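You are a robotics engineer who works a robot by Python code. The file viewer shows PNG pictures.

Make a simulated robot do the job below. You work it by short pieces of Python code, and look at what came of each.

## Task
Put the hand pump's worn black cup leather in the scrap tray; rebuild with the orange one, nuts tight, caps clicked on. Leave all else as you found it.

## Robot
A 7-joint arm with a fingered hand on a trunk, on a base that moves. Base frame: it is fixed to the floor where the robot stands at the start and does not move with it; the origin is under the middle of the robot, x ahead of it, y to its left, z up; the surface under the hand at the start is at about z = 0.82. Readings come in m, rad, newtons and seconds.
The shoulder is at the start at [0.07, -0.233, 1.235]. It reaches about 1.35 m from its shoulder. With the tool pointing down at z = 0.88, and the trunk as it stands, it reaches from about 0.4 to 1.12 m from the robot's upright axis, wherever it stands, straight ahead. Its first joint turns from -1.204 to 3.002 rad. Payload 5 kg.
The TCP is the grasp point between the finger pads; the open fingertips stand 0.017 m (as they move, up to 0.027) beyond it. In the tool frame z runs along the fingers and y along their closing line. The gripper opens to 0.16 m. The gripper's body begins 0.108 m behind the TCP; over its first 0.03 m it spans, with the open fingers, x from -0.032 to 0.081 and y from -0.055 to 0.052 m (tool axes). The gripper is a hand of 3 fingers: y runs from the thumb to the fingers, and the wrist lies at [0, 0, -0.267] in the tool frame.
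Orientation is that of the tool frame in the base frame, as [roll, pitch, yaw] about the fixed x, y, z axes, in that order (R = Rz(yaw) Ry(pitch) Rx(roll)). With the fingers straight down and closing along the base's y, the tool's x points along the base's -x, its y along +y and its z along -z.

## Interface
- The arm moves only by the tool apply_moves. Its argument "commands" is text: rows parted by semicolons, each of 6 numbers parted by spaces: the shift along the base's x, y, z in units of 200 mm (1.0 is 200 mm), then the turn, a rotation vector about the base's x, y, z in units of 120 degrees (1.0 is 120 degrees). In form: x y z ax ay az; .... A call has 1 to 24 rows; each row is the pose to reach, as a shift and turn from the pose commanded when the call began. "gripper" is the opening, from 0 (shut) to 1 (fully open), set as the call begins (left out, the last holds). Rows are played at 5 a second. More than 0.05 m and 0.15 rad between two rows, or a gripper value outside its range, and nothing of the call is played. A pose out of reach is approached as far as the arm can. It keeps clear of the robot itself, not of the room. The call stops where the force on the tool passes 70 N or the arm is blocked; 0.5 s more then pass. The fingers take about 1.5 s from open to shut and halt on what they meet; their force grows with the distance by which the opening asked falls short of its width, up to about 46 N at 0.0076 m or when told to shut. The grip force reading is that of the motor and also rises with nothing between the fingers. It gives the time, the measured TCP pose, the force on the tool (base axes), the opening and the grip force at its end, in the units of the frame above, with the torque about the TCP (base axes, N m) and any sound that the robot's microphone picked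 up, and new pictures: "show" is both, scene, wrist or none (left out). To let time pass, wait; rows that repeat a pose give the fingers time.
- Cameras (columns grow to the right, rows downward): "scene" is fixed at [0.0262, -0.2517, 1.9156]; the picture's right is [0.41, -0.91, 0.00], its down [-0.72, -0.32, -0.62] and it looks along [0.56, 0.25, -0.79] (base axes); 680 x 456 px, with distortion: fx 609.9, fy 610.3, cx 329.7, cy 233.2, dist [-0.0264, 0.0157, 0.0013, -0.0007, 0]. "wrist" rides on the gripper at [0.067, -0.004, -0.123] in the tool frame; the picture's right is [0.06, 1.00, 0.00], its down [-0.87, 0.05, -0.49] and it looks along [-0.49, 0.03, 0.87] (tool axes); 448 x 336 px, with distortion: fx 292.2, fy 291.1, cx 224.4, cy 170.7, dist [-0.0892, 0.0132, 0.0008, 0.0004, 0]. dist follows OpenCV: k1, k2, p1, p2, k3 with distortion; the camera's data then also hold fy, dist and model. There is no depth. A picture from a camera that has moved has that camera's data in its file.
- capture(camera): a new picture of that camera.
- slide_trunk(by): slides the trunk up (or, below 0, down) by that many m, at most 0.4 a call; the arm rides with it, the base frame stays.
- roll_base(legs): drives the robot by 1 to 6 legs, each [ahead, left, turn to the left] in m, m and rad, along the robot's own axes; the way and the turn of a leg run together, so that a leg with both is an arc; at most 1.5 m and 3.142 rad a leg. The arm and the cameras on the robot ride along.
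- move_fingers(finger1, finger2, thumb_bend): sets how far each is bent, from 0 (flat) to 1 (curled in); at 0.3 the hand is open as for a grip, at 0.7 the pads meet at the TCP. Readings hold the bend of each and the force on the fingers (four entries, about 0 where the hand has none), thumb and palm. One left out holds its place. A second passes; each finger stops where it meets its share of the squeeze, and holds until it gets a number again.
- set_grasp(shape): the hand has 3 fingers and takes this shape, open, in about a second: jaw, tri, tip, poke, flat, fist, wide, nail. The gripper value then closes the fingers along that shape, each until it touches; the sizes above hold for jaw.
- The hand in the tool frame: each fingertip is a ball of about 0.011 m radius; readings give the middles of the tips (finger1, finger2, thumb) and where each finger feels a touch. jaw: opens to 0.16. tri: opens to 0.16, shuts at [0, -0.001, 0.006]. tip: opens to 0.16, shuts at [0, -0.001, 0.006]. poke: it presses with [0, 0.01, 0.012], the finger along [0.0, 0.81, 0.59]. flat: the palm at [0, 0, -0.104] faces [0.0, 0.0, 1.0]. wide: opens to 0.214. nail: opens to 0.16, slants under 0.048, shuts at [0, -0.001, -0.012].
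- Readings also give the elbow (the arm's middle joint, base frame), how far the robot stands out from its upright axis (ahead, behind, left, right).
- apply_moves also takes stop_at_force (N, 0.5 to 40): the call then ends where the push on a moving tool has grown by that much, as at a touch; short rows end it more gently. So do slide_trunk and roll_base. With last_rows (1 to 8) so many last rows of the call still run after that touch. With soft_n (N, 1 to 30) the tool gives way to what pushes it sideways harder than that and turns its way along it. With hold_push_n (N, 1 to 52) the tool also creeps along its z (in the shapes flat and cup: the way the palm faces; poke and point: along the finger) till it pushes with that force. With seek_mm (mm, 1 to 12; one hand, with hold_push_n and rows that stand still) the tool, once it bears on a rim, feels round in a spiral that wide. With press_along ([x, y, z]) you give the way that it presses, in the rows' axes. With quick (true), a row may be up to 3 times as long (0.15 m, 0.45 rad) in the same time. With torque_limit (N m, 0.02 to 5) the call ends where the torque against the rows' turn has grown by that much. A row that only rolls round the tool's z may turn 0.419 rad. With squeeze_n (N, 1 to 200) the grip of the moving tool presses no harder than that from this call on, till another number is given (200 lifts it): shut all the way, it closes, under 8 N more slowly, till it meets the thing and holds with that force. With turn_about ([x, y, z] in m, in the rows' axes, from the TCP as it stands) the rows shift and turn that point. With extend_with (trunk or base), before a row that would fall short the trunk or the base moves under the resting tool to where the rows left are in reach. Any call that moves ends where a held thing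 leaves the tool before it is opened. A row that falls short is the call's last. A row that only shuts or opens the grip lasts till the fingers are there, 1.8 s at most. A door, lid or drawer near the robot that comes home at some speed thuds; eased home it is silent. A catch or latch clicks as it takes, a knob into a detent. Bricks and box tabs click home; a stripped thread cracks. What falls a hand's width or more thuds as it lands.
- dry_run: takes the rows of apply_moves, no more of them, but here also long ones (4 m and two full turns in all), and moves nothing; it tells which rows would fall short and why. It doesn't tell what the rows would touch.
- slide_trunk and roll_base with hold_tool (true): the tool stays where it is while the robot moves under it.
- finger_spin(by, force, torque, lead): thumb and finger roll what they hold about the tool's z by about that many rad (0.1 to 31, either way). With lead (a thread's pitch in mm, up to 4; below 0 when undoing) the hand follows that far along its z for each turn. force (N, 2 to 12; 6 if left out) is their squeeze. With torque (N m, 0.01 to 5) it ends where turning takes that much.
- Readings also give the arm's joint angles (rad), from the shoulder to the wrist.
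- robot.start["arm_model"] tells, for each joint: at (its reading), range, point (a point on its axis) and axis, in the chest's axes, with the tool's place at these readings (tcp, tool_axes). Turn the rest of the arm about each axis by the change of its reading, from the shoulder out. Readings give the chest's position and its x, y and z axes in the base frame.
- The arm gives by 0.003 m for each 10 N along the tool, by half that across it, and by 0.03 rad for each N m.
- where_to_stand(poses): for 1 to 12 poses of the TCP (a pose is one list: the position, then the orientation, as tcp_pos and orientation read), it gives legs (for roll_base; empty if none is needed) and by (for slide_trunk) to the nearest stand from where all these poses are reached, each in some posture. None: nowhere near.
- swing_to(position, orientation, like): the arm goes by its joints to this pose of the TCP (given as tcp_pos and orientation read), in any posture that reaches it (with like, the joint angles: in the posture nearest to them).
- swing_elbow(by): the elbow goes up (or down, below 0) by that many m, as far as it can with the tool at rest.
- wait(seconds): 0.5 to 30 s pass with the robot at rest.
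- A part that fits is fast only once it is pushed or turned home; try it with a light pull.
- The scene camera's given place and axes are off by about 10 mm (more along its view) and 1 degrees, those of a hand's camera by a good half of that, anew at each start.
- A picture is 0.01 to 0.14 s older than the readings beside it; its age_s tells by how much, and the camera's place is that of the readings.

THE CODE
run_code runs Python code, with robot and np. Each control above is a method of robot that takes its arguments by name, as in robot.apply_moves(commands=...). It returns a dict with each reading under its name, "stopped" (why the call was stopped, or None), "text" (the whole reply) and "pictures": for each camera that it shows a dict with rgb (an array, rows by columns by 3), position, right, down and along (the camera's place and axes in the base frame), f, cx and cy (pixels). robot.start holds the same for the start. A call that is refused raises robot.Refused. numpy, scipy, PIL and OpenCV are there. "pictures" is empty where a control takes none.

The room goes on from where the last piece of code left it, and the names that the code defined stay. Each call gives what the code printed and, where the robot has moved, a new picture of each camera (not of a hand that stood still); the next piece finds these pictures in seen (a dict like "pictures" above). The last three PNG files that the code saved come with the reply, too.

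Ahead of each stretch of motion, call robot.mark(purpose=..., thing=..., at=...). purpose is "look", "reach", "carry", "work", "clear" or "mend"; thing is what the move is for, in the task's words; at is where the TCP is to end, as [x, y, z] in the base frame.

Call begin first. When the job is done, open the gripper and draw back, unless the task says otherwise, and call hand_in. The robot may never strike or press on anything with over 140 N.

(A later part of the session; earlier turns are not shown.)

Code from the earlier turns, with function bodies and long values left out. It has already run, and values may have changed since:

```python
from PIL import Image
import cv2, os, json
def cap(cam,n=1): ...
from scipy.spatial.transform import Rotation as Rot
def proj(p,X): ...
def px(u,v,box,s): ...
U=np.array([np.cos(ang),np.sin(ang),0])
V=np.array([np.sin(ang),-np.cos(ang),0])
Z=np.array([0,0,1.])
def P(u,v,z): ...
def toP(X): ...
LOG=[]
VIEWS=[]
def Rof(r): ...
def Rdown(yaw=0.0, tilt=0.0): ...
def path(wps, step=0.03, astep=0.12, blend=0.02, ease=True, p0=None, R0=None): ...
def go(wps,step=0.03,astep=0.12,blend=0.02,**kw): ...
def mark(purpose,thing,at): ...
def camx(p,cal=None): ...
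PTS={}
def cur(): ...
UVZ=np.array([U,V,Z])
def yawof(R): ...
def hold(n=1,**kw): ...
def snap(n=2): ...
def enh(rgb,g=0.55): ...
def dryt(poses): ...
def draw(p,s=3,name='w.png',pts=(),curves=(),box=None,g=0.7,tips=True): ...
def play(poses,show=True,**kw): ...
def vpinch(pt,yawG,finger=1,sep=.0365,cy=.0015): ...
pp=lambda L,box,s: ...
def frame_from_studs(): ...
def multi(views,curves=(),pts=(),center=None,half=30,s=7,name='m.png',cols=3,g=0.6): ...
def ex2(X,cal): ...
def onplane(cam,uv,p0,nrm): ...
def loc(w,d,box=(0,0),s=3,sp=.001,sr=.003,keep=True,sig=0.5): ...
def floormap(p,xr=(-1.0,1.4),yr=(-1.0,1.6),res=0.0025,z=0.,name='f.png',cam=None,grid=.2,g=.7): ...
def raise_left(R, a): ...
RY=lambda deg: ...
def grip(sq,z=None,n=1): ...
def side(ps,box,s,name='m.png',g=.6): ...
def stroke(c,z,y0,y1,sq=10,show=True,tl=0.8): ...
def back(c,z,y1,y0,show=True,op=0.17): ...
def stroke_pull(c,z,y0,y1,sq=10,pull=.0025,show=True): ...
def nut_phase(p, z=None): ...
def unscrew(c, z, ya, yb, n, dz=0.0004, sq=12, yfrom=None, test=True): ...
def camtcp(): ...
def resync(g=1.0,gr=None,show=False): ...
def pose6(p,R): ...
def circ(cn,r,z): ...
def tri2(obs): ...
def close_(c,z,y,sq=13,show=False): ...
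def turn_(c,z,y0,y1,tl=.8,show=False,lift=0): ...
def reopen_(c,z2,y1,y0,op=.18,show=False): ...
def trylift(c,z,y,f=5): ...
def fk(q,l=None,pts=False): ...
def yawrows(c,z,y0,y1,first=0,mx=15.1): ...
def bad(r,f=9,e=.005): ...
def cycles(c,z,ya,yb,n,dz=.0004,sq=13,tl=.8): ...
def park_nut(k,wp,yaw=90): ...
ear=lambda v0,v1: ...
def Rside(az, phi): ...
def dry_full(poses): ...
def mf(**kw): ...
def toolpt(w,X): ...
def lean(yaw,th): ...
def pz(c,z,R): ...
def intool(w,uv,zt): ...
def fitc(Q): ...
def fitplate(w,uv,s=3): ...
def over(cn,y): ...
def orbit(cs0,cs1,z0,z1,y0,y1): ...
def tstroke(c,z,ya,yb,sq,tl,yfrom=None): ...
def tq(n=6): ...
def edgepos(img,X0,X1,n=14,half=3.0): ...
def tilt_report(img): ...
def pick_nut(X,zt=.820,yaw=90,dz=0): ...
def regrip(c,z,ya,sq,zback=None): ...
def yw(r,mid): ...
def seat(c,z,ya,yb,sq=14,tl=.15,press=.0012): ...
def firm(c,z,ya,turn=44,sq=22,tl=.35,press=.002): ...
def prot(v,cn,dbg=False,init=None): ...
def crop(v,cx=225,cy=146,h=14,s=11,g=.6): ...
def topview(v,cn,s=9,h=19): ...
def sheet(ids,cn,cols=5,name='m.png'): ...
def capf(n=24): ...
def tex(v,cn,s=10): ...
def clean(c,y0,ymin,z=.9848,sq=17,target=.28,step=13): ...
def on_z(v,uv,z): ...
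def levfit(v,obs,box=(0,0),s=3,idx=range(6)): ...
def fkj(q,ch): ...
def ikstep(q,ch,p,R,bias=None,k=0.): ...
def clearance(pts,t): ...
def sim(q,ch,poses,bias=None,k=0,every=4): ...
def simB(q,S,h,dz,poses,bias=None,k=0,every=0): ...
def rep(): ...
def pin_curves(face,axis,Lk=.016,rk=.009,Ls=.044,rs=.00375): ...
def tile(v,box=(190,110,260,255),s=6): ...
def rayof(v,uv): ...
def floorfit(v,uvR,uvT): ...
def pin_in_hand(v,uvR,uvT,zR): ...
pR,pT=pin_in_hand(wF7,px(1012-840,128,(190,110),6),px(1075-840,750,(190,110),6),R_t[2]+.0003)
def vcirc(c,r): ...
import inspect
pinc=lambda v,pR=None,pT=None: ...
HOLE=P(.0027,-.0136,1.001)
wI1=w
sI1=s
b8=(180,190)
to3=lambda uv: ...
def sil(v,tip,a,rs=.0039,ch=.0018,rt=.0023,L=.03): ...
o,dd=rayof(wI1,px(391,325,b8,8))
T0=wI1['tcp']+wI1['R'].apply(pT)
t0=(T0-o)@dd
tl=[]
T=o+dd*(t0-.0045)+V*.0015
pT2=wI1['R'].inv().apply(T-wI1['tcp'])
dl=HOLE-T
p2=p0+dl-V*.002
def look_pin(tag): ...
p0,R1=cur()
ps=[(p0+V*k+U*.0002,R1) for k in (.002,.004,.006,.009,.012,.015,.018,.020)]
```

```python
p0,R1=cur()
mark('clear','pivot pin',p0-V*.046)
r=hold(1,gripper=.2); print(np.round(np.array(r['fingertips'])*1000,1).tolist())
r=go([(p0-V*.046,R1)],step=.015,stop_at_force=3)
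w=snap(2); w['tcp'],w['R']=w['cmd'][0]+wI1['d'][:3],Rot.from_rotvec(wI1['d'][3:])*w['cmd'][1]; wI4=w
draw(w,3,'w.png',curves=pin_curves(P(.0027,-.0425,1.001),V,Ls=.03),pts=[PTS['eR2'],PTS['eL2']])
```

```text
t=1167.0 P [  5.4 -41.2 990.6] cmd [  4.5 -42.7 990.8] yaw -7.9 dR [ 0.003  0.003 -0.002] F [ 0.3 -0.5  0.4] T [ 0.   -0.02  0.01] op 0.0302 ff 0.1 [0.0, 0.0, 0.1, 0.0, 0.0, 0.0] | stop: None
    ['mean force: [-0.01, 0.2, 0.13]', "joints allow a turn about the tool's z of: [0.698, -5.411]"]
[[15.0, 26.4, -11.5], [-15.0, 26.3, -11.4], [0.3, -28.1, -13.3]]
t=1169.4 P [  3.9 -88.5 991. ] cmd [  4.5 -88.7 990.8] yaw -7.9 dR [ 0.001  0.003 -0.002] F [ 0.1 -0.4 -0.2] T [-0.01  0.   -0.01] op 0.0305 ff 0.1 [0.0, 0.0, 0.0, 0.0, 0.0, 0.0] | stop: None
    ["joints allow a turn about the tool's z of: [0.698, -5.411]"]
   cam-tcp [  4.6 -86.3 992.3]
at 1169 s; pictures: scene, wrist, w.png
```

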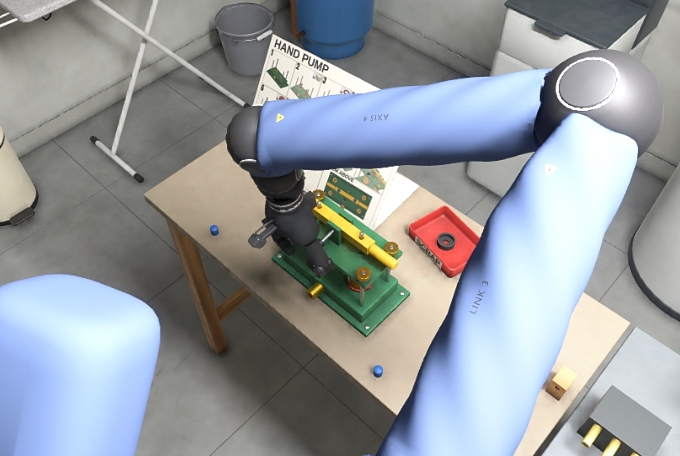

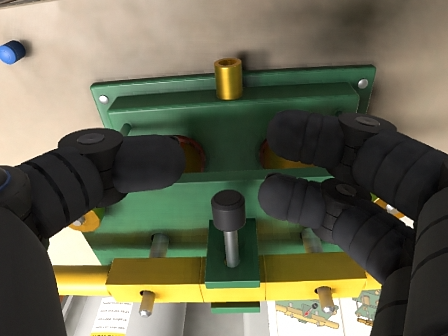

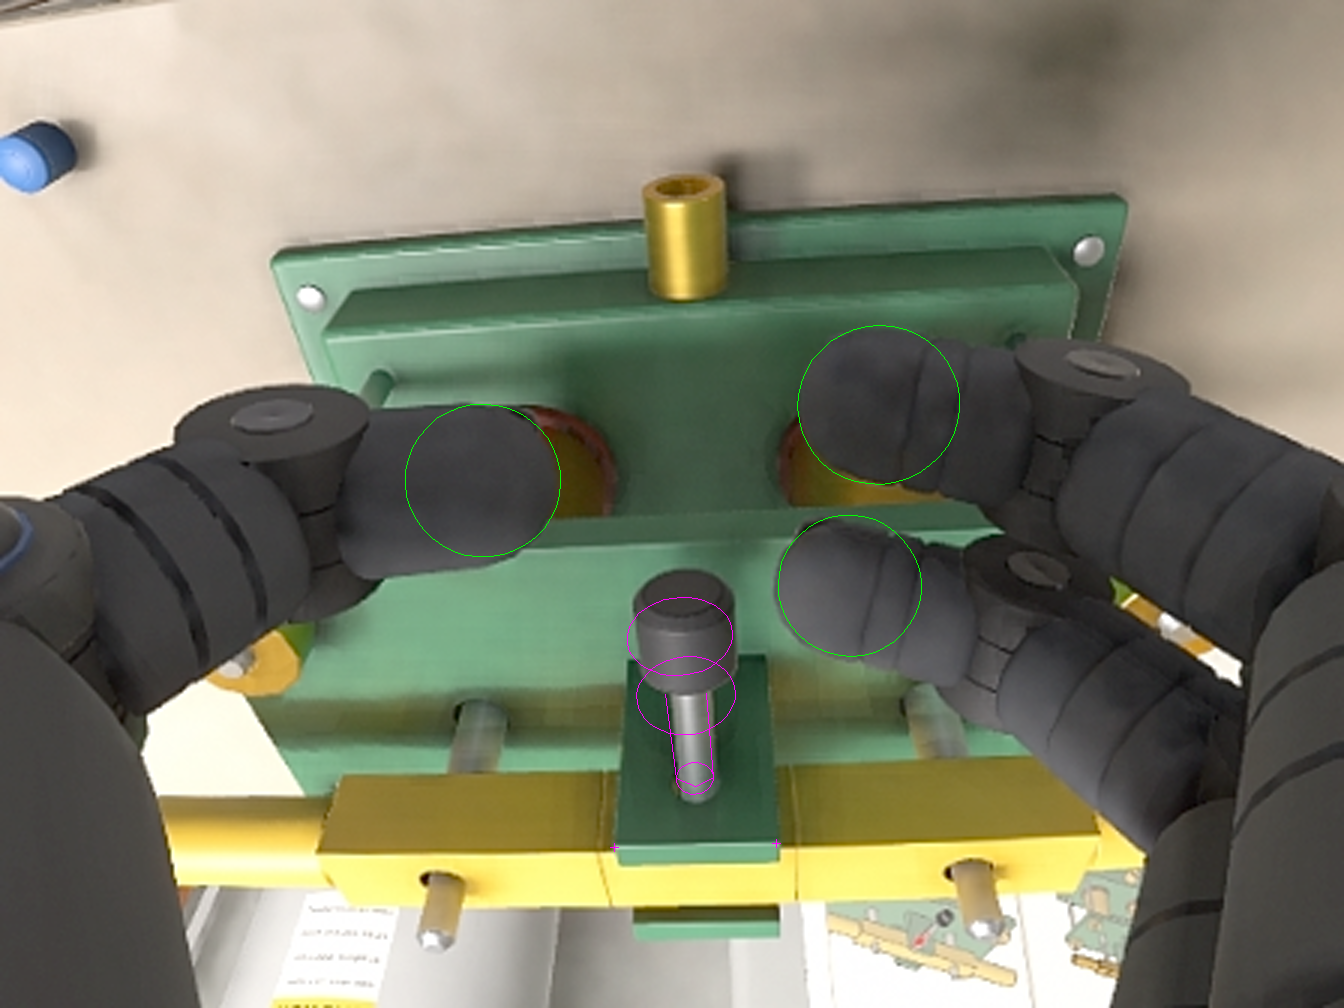

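```python
d=loc(wI4,{'sNR':(311,298),'sNL':(1088,250),'eR2':(616,848),'eL2':(778,843)},keep=False,sp=.002,sr=.004)
s=cap('scene',6); sI4=s
o,dd=rayof(wI4,px(684,598,(0,0),3))
tl=[]
for zz in (1.000,.998,.996,.994):
    X=o+dd*(zz-o[2])/dd[2]; ax=HOLE-X; ax/=np.linalg.norm(ax); print((toP(X)*1000).round(1))
    cv=pin_curves(X+ax*.016,ax,rk=.0085,Ls=np.linalg.norm(HOLE-X)-.016+.003)
    draw(s,7,'_a.png',curves=cv,box=(295,218,345,262),g=.6); A=np.array(Image.open('_a.png'))
    draw(wI4,7,'_a.png',curves=cv,box=(203,185,253,275),g=.6,tips=False); B=np.array(Image.open('_a.png'))
    tl.append(np.vstack([A,B]))
os.remove('_a.png'); Image.fromarray(np.hstack(tl)).save('m.png')
```

```text
loc d [-0.1  0.2 -0.5] [-0.0041  0.001  -0.0011] res px [-0.6  0.5  0.7  0.5 -0.1 -0.5  0.1 -0.1]
[   3.7  -65.9 1000. ]
[  3.5 -63.9 998. ]
[  3.4 -61.9 996. ]
[  3.2 -59.9 994. ]
at 1169 s; pictures: m.png
```

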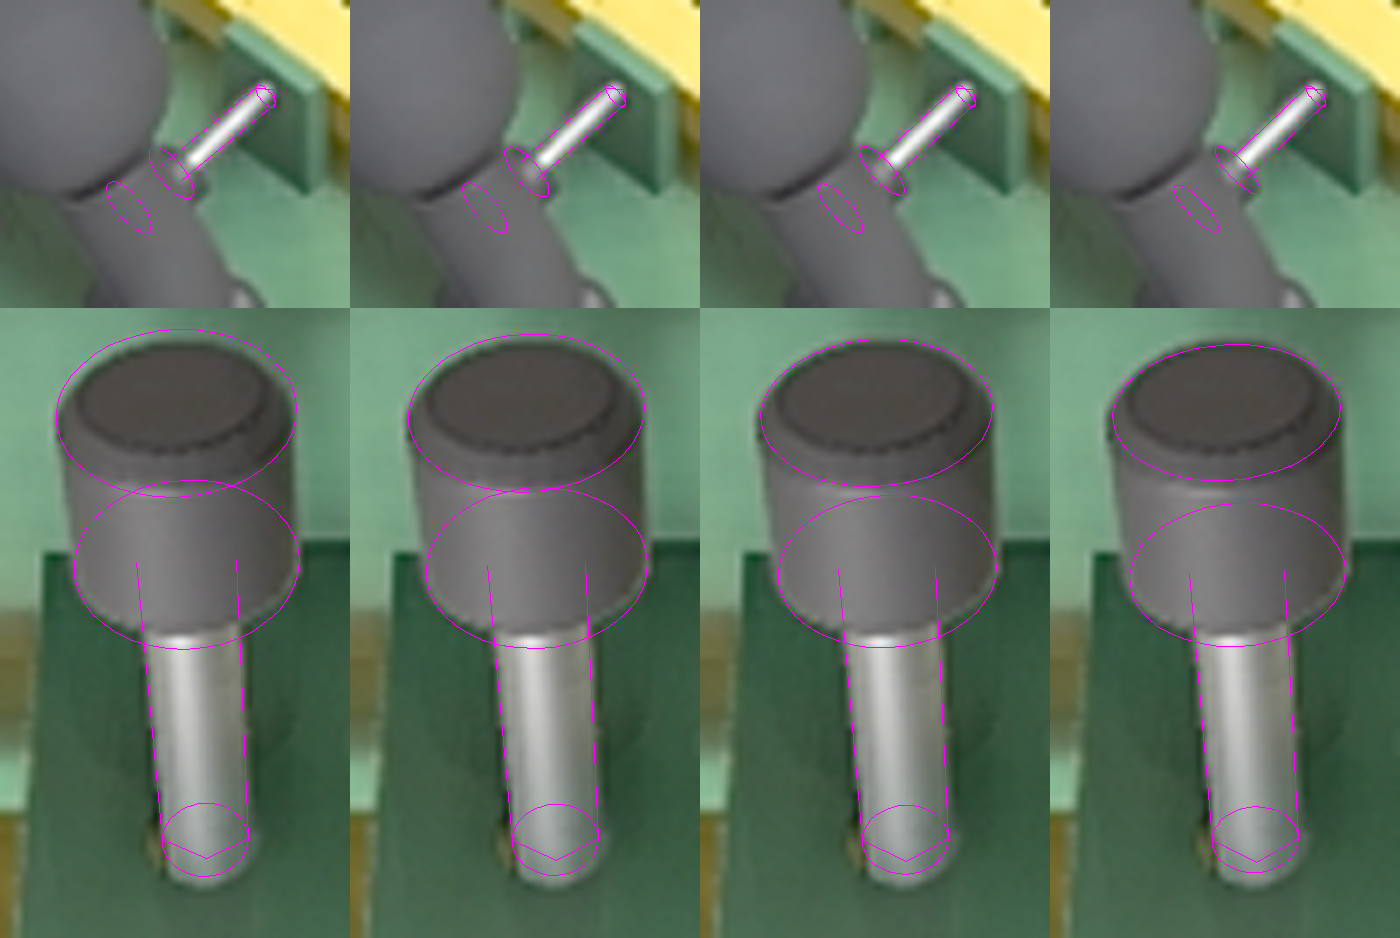

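```python
p0,R1=cur()
f2=np.array([-.015,.010,-.0115])
pa=P(.0033,-.078,.9970)-R1.apply(f2); pb=P(.0027,-.037,1.0010)-R1.apply(f2)
print((toP(pa)*1000).round(1),(toP(pb)*1000).round(1))
mark('reach','pivot pin',pa)
r=play([(p0+(pa-p0)*k-V*.001*(k<1),R1) for k in (.4,.75,1)],gripper=0,stop_at_force=3)
print(np.round(np.array(r['fingertips'])*1000,1).tolist())
f2=np.array(r['fingertips'][1]); print((toP(cur()[0]+R1.apply(f2))*1000).round(1))
```

```text
[ -4.8 -92.3 983.3] [ -5.4 -51.3 987.3]
t=1170.5 P [ -5.6 -91.7 981.8] cmd [ -4.8 -92.3 983.3] yaw -7.9 dR [ 0.003  0.003 -0.002] F [ 0.  -0.2 -1.3] T [ 0.03  0.01 -0.01] op 0.0075 ff 0.1 [0.1, 0.0, 0.0, 0.1, 0.0, 0.0] | stop: None
    ["joints allow a turn about the tool's z of: [0.698, -5.411]"]
[[15.1, 13.3, -11.0], [-15.3, 13.1, -12.2], [-0.2, -17.2, -13.0]]
[  6.3 -77.4 997.7]
at 1171 s; pictures: scene, wrist
```

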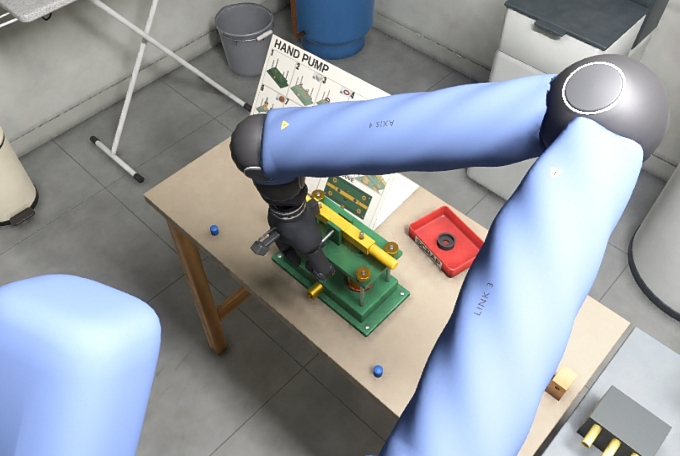

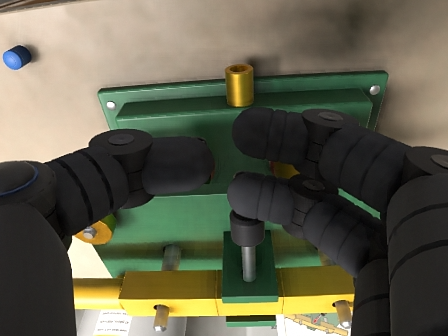

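```python
rr=robot.capture(camera='wrist'); print({k:rr[k] for k in rr if k in ('fingertips','opening','tcp_pos')})
f2=np.array(rr['fingertips'][1]) if 'fingertips' in rr else np.array([-.015,.011,-.0118])
p0,R1=cur()
pa=P(.0036,-.073,.9975)-R1.apply(f2); pb=P(.0030,-.037,1.0012)-R1.apply(f2)
print((toP(pa)*1000).round(1),(toP(pb)*1000).round(1))
mark('work','pivot pin',pb)
ps=[(pa+(pb-pa)*k,R1) for k in np.linspace(0,1,10)]
r=play(ps,stop_at_force=6)
w=snap(2); w['tcp'],w['R']=w['cmd']; wI5=w
draw(w,3,'w.png',curves=pin_curves(P(.0027,-.0152,1.001),V,Ls=.03),pts=[PTS['eR2'],PTS['eL2']])
```

```text
{}
[ -5.5 -87.4 983.5] [ -6.1 -51.4 987.2]
t=1173.4 P [ -6.  -53.  987.2] cmd [ -6.1 -53.  987.1] yaw -7.8 dR [-0.001  0.001 -0.001] F [ 0.4 -4.1  0.5] T [-0.07  0.01  0.07] op 0.0 ff 4.5 [0.0, 4.6, 0.0, 0.0, 0.0, 0.0] | stop: stopped in row 10: the force on the tool changed by as much as was asked; the commanded pose now lies on the row's line, as far along as the tool got
    ['touch: [-, [-0.0212, 0.014, -0.0125], -]', "joints allow a turn about the tool's z of: [0.698, -5.411]", "stopped in row 10: the force on the tool changed by as much as was asked; the commanded pose now lies on the row's line, as far along as the tool got"]
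   cam-tcp [ -6.  -51.6 989.2]
at 1173 s; pictures: scene, wrist, w.png
```

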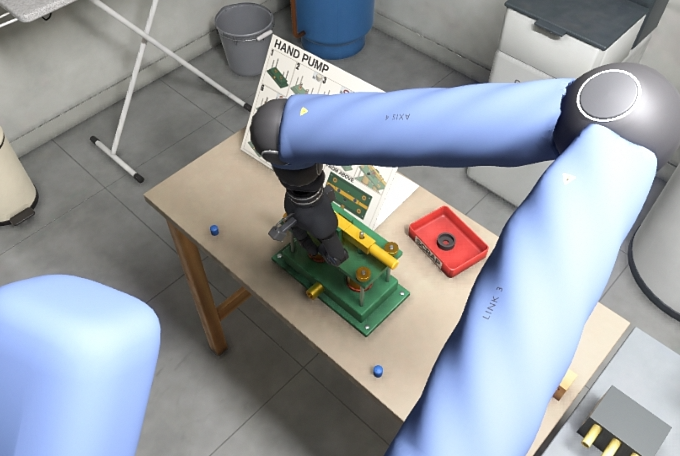

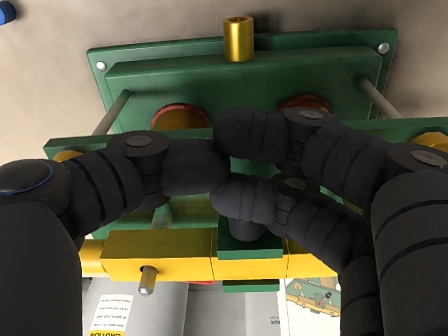

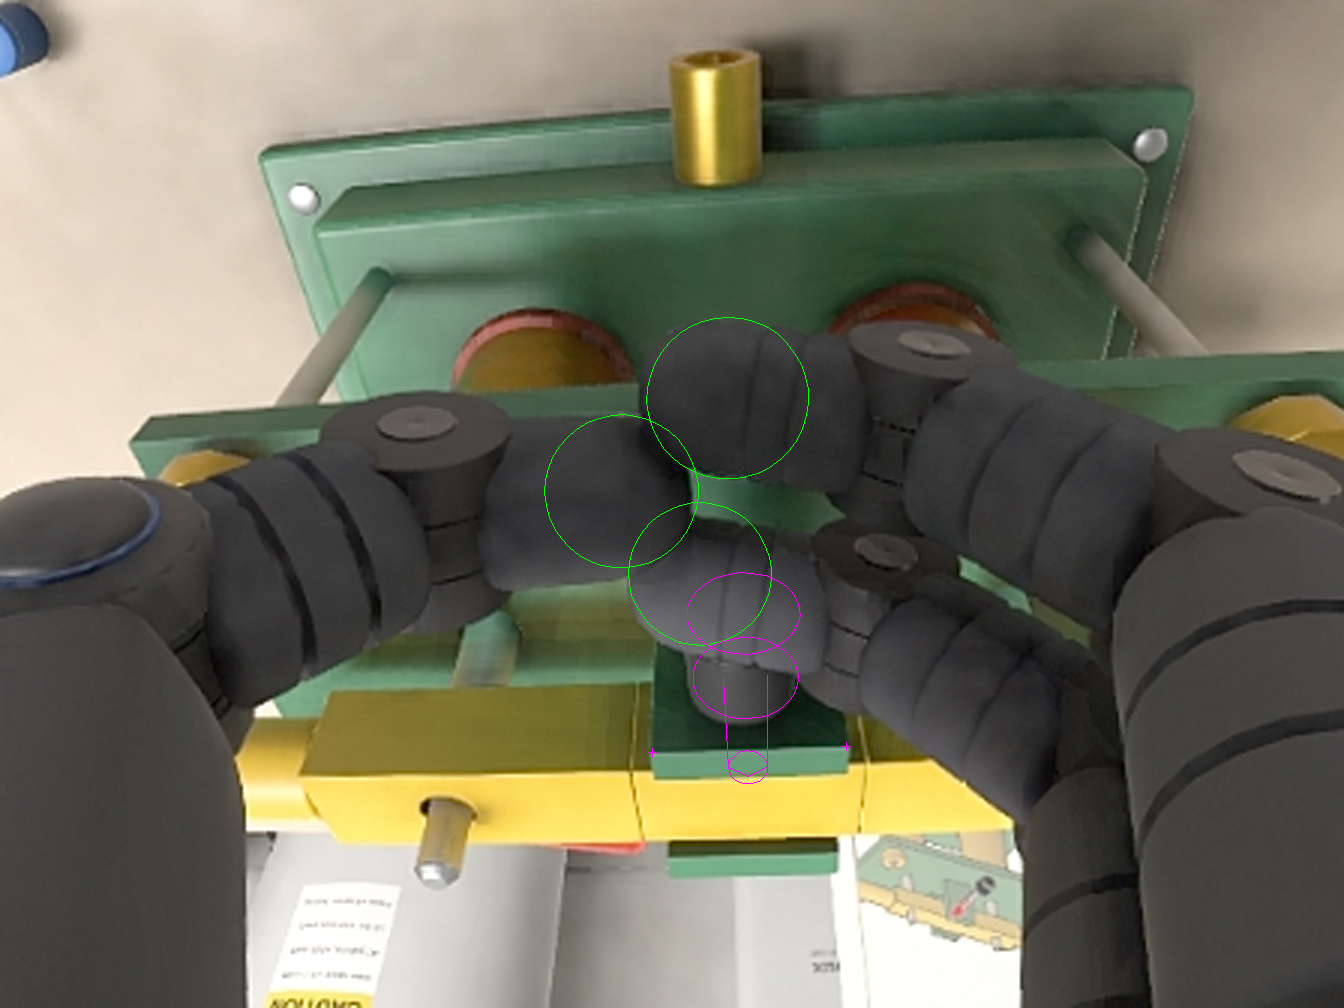

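```python
for i,r_ in enumerate(LOG[:75]):
    if r_['t']>175: break
    ex=[l for l in r_['text'].split('\n') if l.startswith('heard')]
    print(i,'%.1f'%r_['t'],(toP(r_['tcp_pos'])*1000).round(1),'y%.0f'%yawof(Rof(r_)),'F',np.round(UVZ@np.array(r_['force']),1),r_['shape'],r_['bend'],np.round(r_['finger forces'],0)[[0,1,4]],'ty',[round(t[1]*1000,1) for t in r_['fingertips']],(r_['stopped'] or '')[:30],ex)
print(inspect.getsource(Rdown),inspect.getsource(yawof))
```

```text
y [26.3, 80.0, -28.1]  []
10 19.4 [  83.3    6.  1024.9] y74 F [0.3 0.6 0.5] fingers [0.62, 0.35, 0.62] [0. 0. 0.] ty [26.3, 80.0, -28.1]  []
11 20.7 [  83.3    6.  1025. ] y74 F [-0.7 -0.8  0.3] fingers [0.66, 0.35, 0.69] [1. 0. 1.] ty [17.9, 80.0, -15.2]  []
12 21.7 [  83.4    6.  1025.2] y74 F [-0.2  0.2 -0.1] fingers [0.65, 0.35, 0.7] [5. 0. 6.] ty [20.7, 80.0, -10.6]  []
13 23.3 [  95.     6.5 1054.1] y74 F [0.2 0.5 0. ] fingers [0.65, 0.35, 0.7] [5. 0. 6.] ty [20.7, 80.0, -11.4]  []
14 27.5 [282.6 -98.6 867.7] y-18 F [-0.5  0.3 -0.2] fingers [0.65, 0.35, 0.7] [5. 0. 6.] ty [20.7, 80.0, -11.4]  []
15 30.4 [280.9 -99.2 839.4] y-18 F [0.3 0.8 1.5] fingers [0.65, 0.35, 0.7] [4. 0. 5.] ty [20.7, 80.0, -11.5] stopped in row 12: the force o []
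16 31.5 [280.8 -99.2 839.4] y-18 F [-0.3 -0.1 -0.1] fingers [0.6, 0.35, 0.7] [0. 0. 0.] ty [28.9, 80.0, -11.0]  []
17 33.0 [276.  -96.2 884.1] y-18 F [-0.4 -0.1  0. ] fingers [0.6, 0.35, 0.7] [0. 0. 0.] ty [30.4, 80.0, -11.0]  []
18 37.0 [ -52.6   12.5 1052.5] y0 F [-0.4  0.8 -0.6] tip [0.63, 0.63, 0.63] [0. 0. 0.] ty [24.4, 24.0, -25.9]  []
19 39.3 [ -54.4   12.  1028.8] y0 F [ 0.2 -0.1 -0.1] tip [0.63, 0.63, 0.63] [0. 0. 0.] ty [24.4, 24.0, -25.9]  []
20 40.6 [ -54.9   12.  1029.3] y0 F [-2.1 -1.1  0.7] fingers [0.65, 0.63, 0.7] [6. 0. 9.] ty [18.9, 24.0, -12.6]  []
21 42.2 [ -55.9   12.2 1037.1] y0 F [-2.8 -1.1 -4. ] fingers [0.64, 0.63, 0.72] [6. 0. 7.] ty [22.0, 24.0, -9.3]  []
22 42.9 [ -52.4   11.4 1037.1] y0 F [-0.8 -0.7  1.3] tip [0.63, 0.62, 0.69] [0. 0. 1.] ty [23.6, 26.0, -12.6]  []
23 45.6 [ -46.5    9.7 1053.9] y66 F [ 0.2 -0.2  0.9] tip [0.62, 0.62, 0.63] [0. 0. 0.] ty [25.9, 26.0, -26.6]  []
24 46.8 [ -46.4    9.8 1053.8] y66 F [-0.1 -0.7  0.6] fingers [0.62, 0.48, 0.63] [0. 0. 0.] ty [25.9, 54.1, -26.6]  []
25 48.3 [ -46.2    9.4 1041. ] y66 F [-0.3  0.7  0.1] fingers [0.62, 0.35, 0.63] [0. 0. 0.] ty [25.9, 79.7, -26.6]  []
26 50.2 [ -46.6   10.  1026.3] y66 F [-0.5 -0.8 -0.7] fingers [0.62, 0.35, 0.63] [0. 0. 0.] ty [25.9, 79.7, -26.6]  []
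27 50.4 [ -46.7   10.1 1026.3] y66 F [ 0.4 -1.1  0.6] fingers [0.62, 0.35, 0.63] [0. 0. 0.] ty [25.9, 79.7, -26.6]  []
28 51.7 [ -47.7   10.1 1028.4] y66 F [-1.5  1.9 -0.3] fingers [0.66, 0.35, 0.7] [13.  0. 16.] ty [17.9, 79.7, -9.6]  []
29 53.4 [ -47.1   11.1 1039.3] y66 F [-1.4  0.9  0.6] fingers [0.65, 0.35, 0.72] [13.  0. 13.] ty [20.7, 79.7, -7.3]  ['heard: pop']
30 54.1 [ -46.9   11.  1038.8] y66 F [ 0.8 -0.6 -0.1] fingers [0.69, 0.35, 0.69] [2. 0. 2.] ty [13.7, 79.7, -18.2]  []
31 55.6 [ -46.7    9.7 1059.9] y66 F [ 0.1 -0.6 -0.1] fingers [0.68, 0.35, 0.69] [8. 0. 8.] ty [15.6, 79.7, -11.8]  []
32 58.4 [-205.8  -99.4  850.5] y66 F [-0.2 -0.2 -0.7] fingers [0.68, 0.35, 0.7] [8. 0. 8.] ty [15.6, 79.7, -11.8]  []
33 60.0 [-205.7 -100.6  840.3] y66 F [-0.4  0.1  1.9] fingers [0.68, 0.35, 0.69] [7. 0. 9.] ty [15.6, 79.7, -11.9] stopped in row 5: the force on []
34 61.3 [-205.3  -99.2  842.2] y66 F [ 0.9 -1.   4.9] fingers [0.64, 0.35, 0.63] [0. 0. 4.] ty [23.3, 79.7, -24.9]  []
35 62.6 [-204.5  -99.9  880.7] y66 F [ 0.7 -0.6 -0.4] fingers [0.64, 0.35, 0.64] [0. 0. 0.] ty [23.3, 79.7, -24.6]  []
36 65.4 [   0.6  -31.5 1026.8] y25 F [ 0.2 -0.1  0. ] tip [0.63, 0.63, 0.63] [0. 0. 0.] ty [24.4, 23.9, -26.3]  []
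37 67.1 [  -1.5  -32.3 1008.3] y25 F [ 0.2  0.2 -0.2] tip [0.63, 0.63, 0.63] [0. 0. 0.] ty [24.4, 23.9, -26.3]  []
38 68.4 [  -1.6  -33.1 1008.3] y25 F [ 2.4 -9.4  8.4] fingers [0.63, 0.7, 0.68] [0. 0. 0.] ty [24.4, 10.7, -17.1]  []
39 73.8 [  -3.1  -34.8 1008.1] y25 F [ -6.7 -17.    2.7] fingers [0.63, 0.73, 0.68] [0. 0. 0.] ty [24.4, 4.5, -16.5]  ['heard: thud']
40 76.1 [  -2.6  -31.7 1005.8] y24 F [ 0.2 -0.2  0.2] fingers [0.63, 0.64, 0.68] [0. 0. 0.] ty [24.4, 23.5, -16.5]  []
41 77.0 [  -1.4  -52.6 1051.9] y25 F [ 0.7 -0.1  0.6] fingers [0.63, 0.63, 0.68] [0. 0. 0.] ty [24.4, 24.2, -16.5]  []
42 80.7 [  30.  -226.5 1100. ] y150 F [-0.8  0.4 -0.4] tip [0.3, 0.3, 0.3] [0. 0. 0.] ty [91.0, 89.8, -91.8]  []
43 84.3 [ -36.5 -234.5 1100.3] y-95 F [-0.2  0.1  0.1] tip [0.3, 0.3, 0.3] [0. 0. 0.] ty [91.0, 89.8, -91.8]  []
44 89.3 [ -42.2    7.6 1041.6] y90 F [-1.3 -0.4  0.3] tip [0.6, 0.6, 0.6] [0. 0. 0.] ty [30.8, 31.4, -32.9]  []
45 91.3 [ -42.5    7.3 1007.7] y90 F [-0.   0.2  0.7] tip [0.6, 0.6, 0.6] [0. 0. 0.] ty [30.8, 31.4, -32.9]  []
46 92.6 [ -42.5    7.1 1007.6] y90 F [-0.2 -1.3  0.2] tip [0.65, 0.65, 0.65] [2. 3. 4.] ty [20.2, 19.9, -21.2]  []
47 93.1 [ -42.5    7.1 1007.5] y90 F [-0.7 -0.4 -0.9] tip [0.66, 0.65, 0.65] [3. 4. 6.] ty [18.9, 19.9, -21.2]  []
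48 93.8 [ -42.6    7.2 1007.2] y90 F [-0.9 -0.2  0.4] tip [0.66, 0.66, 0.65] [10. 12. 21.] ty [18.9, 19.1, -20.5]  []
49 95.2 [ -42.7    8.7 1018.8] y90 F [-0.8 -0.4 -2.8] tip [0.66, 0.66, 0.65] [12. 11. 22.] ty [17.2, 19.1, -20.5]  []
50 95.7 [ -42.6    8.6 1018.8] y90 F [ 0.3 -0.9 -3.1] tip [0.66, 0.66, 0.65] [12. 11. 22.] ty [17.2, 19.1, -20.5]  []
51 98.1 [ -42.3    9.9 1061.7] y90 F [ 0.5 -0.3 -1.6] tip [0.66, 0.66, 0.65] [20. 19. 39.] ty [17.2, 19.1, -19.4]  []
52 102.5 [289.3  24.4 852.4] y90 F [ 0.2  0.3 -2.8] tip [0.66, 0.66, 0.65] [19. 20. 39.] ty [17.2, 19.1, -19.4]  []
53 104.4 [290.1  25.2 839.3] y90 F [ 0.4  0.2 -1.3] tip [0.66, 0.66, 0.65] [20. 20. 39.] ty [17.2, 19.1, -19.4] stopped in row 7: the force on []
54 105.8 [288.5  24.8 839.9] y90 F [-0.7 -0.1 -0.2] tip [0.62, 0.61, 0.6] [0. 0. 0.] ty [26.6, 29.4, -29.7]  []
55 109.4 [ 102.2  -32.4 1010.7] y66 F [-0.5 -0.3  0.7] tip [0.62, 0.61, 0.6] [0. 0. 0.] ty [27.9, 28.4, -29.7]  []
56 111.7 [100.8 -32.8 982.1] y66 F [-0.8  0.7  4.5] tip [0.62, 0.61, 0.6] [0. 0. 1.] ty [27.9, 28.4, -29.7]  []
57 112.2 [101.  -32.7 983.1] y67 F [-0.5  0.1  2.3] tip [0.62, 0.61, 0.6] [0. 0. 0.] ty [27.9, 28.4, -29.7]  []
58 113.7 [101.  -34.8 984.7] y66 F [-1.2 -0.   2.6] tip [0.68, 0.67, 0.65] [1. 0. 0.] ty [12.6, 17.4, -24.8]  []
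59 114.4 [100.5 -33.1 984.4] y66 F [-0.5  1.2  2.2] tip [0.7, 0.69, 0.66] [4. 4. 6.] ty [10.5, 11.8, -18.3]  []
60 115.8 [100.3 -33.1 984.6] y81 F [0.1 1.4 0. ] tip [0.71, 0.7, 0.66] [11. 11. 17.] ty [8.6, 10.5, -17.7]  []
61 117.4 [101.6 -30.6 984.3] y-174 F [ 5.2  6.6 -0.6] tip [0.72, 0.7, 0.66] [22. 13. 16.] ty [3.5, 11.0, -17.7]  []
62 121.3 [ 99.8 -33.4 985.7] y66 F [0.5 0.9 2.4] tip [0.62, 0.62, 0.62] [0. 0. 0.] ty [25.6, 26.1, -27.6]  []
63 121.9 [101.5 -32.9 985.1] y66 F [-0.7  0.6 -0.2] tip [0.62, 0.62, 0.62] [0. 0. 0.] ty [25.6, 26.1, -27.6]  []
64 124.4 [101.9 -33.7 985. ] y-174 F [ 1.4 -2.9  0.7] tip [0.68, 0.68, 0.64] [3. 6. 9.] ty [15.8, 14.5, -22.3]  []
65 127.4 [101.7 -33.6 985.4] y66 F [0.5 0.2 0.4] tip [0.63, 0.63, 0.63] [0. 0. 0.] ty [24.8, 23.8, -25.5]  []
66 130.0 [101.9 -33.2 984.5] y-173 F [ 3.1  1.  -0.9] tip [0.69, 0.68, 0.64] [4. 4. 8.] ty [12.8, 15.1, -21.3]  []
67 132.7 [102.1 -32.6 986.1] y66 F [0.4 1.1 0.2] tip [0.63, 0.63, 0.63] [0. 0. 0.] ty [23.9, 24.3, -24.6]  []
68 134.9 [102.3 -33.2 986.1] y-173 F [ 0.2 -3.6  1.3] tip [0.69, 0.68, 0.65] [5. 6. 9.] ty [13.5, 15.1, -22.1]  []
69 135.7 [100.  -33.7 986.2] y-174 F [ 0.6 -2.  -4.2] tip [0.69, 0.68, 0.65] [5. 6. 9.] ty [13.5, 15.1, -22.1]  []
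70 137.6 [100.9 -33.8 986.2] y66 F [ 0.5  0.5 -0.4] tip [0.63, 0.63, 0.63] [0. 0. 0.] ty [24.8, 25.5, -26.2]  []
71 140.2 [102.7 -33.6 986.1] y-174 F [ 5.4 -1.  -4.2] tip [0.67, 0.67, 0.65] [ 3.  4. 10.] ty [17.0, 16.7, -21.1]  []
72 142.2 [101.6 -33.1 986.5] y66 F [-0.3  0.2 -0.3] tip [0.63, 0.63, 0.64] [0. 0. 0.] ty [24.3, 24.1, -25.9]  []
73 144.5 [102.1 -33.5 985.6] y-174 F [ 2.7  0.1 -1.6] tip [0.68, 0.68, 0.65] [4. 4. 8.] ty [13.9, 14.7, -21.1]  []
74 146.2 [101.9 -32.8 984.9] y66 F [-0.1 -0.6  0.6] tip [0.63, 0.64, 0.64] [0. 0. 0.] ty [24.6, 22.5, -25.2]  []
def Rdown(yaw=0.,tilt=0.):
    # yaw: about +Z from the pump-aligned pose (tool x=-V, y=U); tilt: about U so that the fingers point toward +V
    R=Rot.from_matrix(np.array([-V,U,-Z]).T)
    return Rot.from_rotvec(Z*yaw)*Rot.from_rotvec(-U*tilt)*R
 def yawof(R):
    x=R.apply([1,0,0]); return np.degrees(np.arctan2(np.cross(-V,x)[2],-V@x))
at 1173 s; pictures: none, as the robot has not moved
```

```python
for i,r_ in enumerate(LOG[:11]):
    ex=[l for l in r_['text'].split('\n') if l.startswith('heard')]
    print(i,'%.1f'%r_['t'],(toP(r_['tcp_pos'])*1000).round(1),'y%.0f'%yawof(Rof(r_)),'F',np.round(UVZ@np.array(r_['force']),1),r_['shape'],r_['bend'],np.round(r_['finger forces'],0)[[0,1,4]],'ty',[round(t[1]*1000,1) for t in r_['fingertips']],(r_['stopped'] or '')[:30],ex)
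s=cap('scene',6)
c1=P(.288,-.110,.820); c2=P(-.204,-.105,.820)
capc=lambda c:[circ(c,.009,c[2]),circ(c,.009,c[2]+.017),circ(c,.007,c[2]+.020)]
tl=[]
for c in (c1,c2):
    uv=proj(camx(s),c+Z*.01).astype(int); draw(s,16,'_a.png',curves=capc(c),box=(uv[0]-15,uv[1]-15,uv[0]+15,uv[1]+15)); tl.append(np.array(Image.open('_a.png')))
os.remove('_a.png'); Image.fromarray(np.hstack(tl)).save('m.png')
Image.fromarray(np.vstack([np.hstack([enh(VIEWS[i]['rgb'],.7) for i in ii]) for ii in ((1,2,3),(4,5,6),(7,8,9),(10,11,12))])).save('v.png')
```

```text
0 0.9 [  33.1  -62.7 1155.9] y20 F [-0.8 -0.  -0.6] tip [0.3, 0.3, 0.3] [0. 0. 0.] ty [89.9, 89.4, -91.8]  []
1 3.1 [  54.8   -4.7 1087.5] y-0 F [-0.1  0.1  0.5] tip [0.61, 0.61, 0.58] [0. 0. 0.] ty [29.0, 29.4, -35.1]  []
2 4.5 [  55.8    1.7 1039.6] y-0 F [ 0.1  0.5 -0.4] tip [0.62, 0.62, 0.62] [0. 0. 0.] ty [27.5, 27.0, -29.7]  []
3 6.3 [  53.5    3.8 1029.5] y-0 F [-0.2 -1.1  1.6] tip [0.62, 0.62, 0.62] [1. 0. 0.] ty [27.5, 27.0, -29.7] stopped in row 6: the force on []
4 7.0 [  55.2    4.9 1030.3] y-0 F [-0.   0.9  0.8] tip [0.66, 0.66, 0.66] [0. 0. 0.] ty [18.7, 19.1, -20.8]  []
5 8.6 [  54.8    4.4 1028.5] y-0 F [-0.6 -0.1 -0.4] tip [0.71, 0.68, 0.69] [ 7. 13. 18.] ty [7.7, 13.8, -12.4]  []
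6 10.9 [  54.6    4.3 1042.5] y-0 F [-0.1  0.6 -0.3] tip [0.74, 0.71, 0.71] [0. 0. 0.] ty [0.3, 7.3, -3.4] stopped in row 8: the held thi ['heard: pop']
7 11.8 [  54.7    4.2 1042.3] y-0 F [-0.1 -0.8  0.7] tip [0.62, 0.62, 0.62] [0. 0. 0.] ty [26.3, 26.5, -28.1]  []
8 13.1 [  54.7    4.2 1042.4] y-0 F [ 0.   0.4 -0.5] fingers [0.62, 0.37, 0.62] [0. 0. 0.] ty [26.3, 77.5, -28.1]  []
9 17.0 [  92.9    1.8 1070. ] y69 F [-0.3 -0.3 -0.3] fingers [0.62, 0.35, 0.62] [0. 0. 0.] ty [26.3, 80.0, -28.1]  []
10 19.4 [  83.3    6.  1024.9] y74 F [0.3 0.6 0.5] fingers [0.62, 0.35, 0.62] [0. 0. 0.] ty [26.3, 80.0, -28.1]  []
at 1173 s; pictures: m.png, v.png
```

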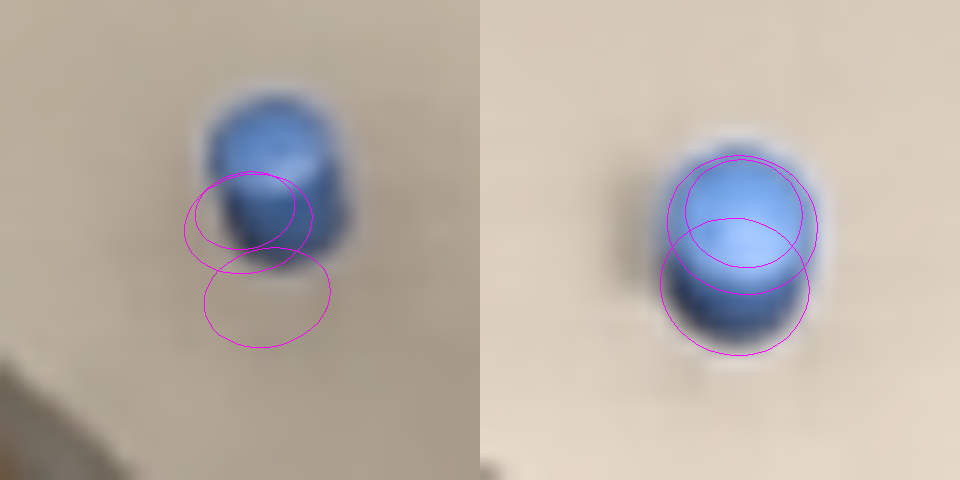

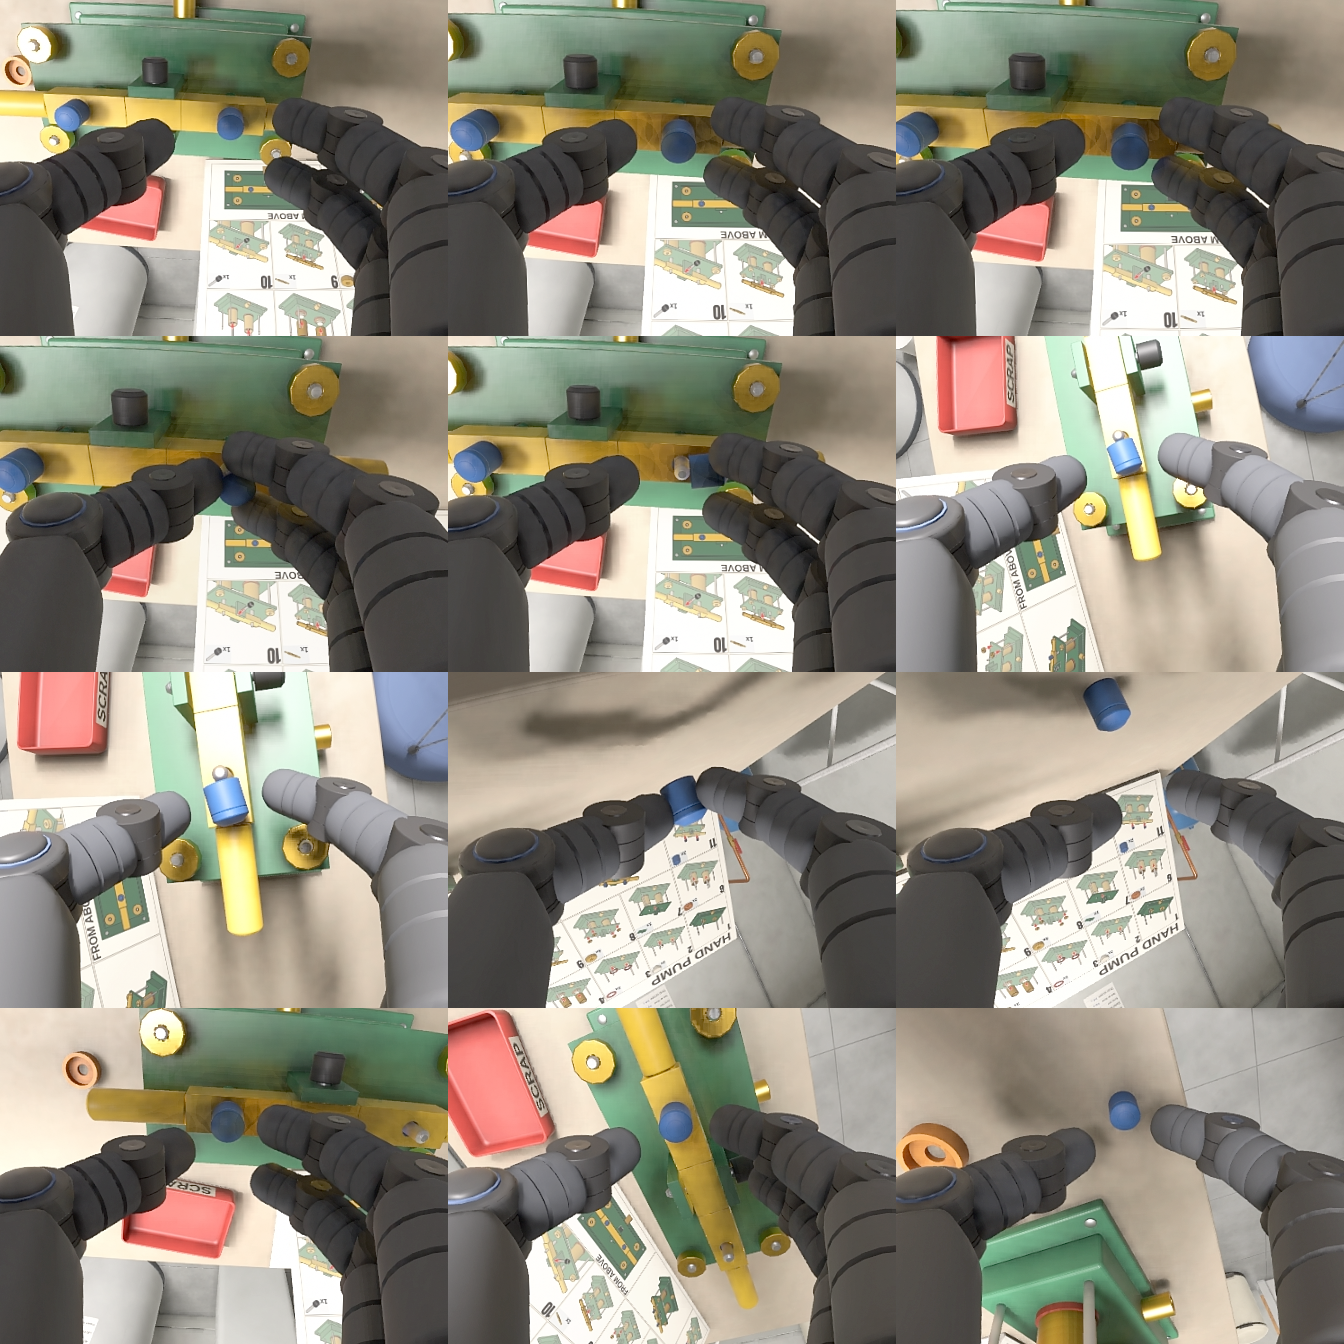

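```python
c2=P(-.2035,-.1045,.820)
pg,Rg=vpinch(c2+Z*.0142,np.radians(90)); print((toP(pg)*1000).round(1),yawof(Rg))
p0,R0=cur()
ph=pg+Z*.034
ps=path([(p0-V*.035+Z*.004,R0),(P(-.15,-.118,.975),RY(45)),(ph+Z*.03,Rg),(ph,Rg)],step=.025,astep=.12,blend=.025)
print(len(ps),dryt(ps[:24]))
mark('reach','cap (right)',pg)
r=play(ps,squeeze_n=42)
r=mf(finger1=.61,finger2=.42,thumb_bend=.61)
w=snap(2); w['tcp'],w['R']=w['cmd']; wK1=w
draw(w,3,'w.png',curves=capc(c2),pts=[PTS['sNR'],PTS['sFR']])
s=cap('scene',4); sK1=s; draw(s,8,'s.png',box=(280,190,410,300))
```

```text
[-197.3 -100.1  839.7] 65.73491409731669
16 every row is in reach
t=1177.1 P [-197.4 -100.6  873.6] cmd [-197.3 -100.1  873.7] yaw 65.7 dR [ 0.     0.006 -0.   ] F [-0.6  0.7  0.3] T [-0.04  0.    0.02] op 0.0 ff 41.9 [0.1, 0.1, 0.0, 0.1, 0.0, 0.1] | stop: None
    ["joints allow a turn about the tool's z of: [2.094, -3.84]"]
t=1178.5 P [-197.2 -100.8  873.5] cmd [-197.3 -100.1  873.7] yaw 65.7 dR [ 0.005  0.005 -0.   ] F [-1.2  0.3 -0.3] T [ 0.02 -0.02  0.02] op 0.0446 ff 0.1 [0.1, 0.0, 0.1, 0.0, 0.0, 0.0] | stop: None
    ['mean force: [-0.03, 0.23, -0.23]']
    bend [0.61, 0.43, 0.61] tips [[15.0, 28.9, 6.3], [-15.3, 65.7, 5.2], [0.0, -29.0, 3.5]]
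   cam-tcp [-196.3  -98.8  874.4]
at 1178 s; pictures: scene, wrist, w.png, s.png
```

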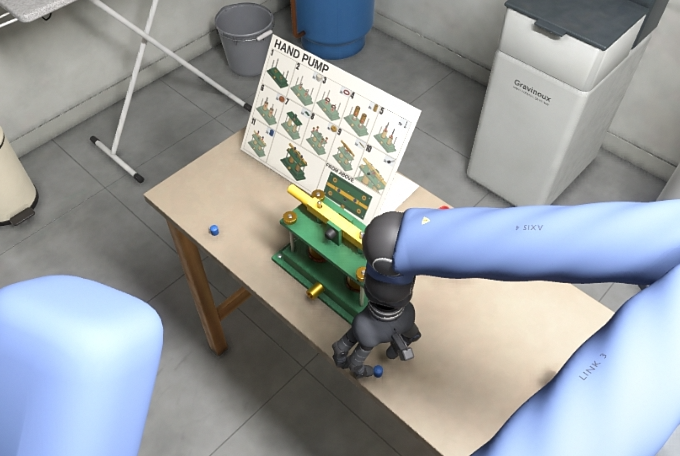

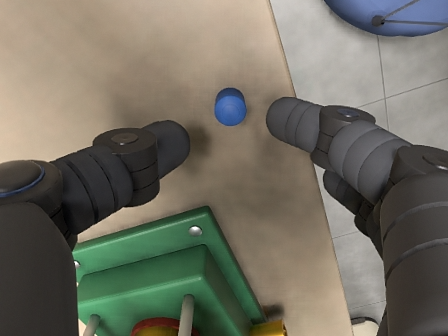

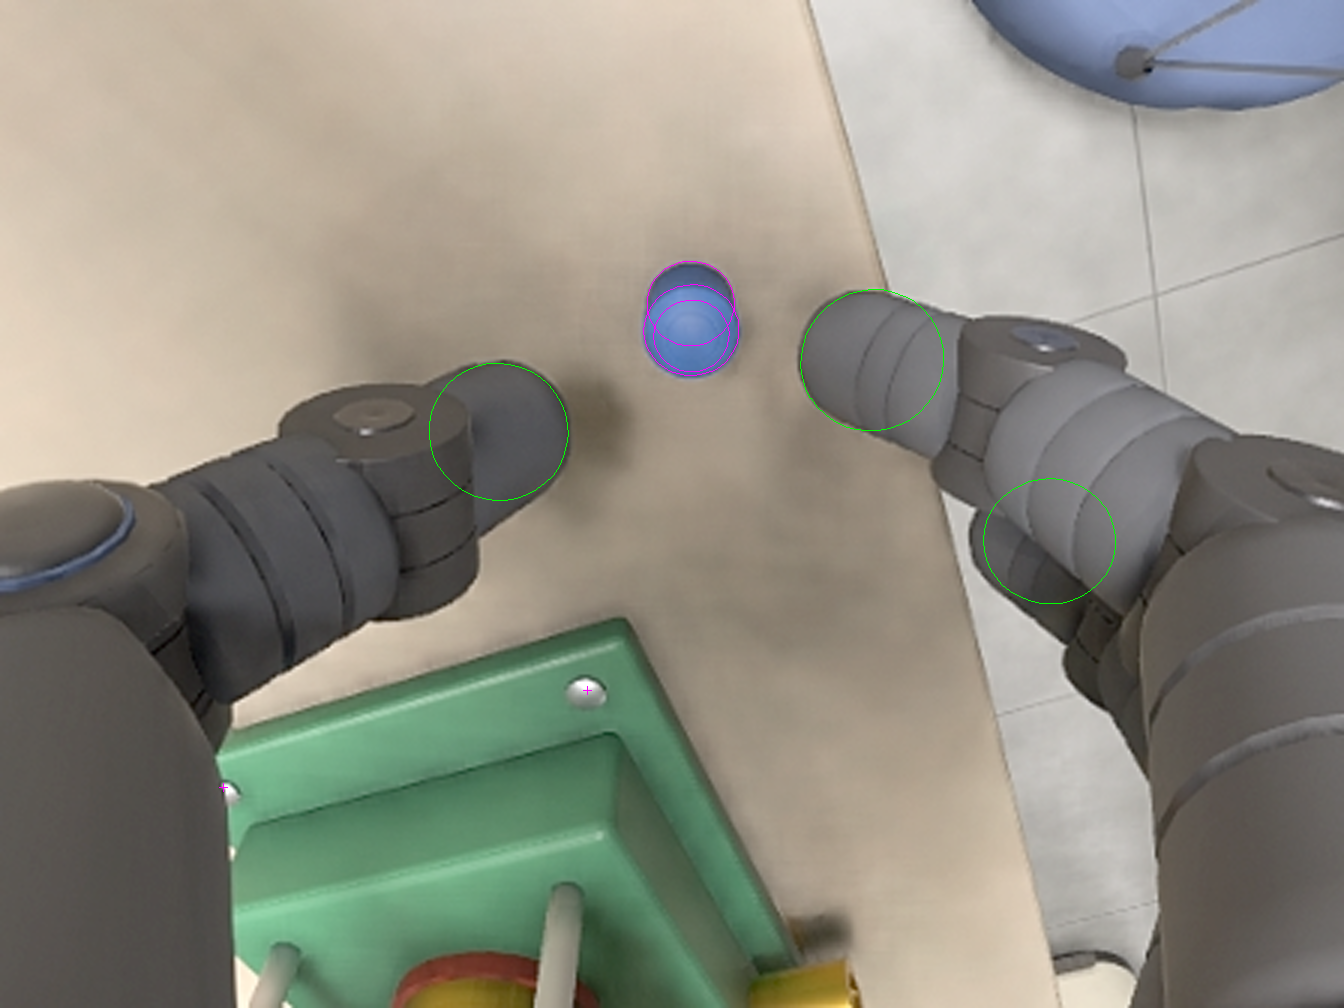

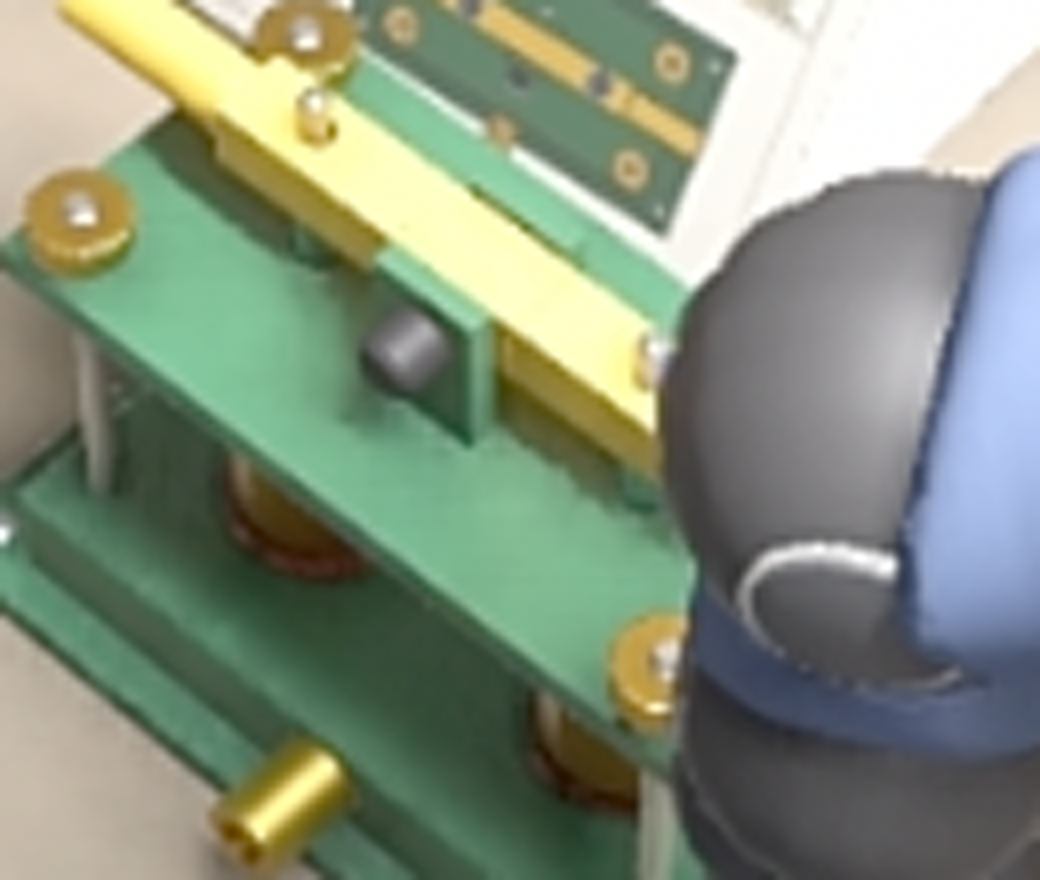

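```python
r=go([(pg,Rg)],step=.008,stop_at_force=2.5)
w=snap(2); w['tcp'],w['R']=w['cmd']; wK2=w
draw(w,6,'w.png',curves=capc(c2),pts=[PTS['sNR'],PTS['sFR']],box=(130,70,330,230))
```

```text
t=1180.3 P [-197.9 -100.7  840.3] cmd [-197.3 -100.1  839.7] yaw 65.7 dR [ 0.005  0.005 -0.   ] F [ 0.1 -0.   0.2] T [-0.01  0.04  0.01] op 0.0455 ff 0.1 [0.0, 0.0, 0.1, 0.0, 0.0, 0.0] | stop: None
    ["joints allow a turn about the tool's z of: [2.094, -3.84]"]
   cam-tcp [-195.8  -99.4  840.8]
at 1180 s; pictures: scene, wrist, w.png
```

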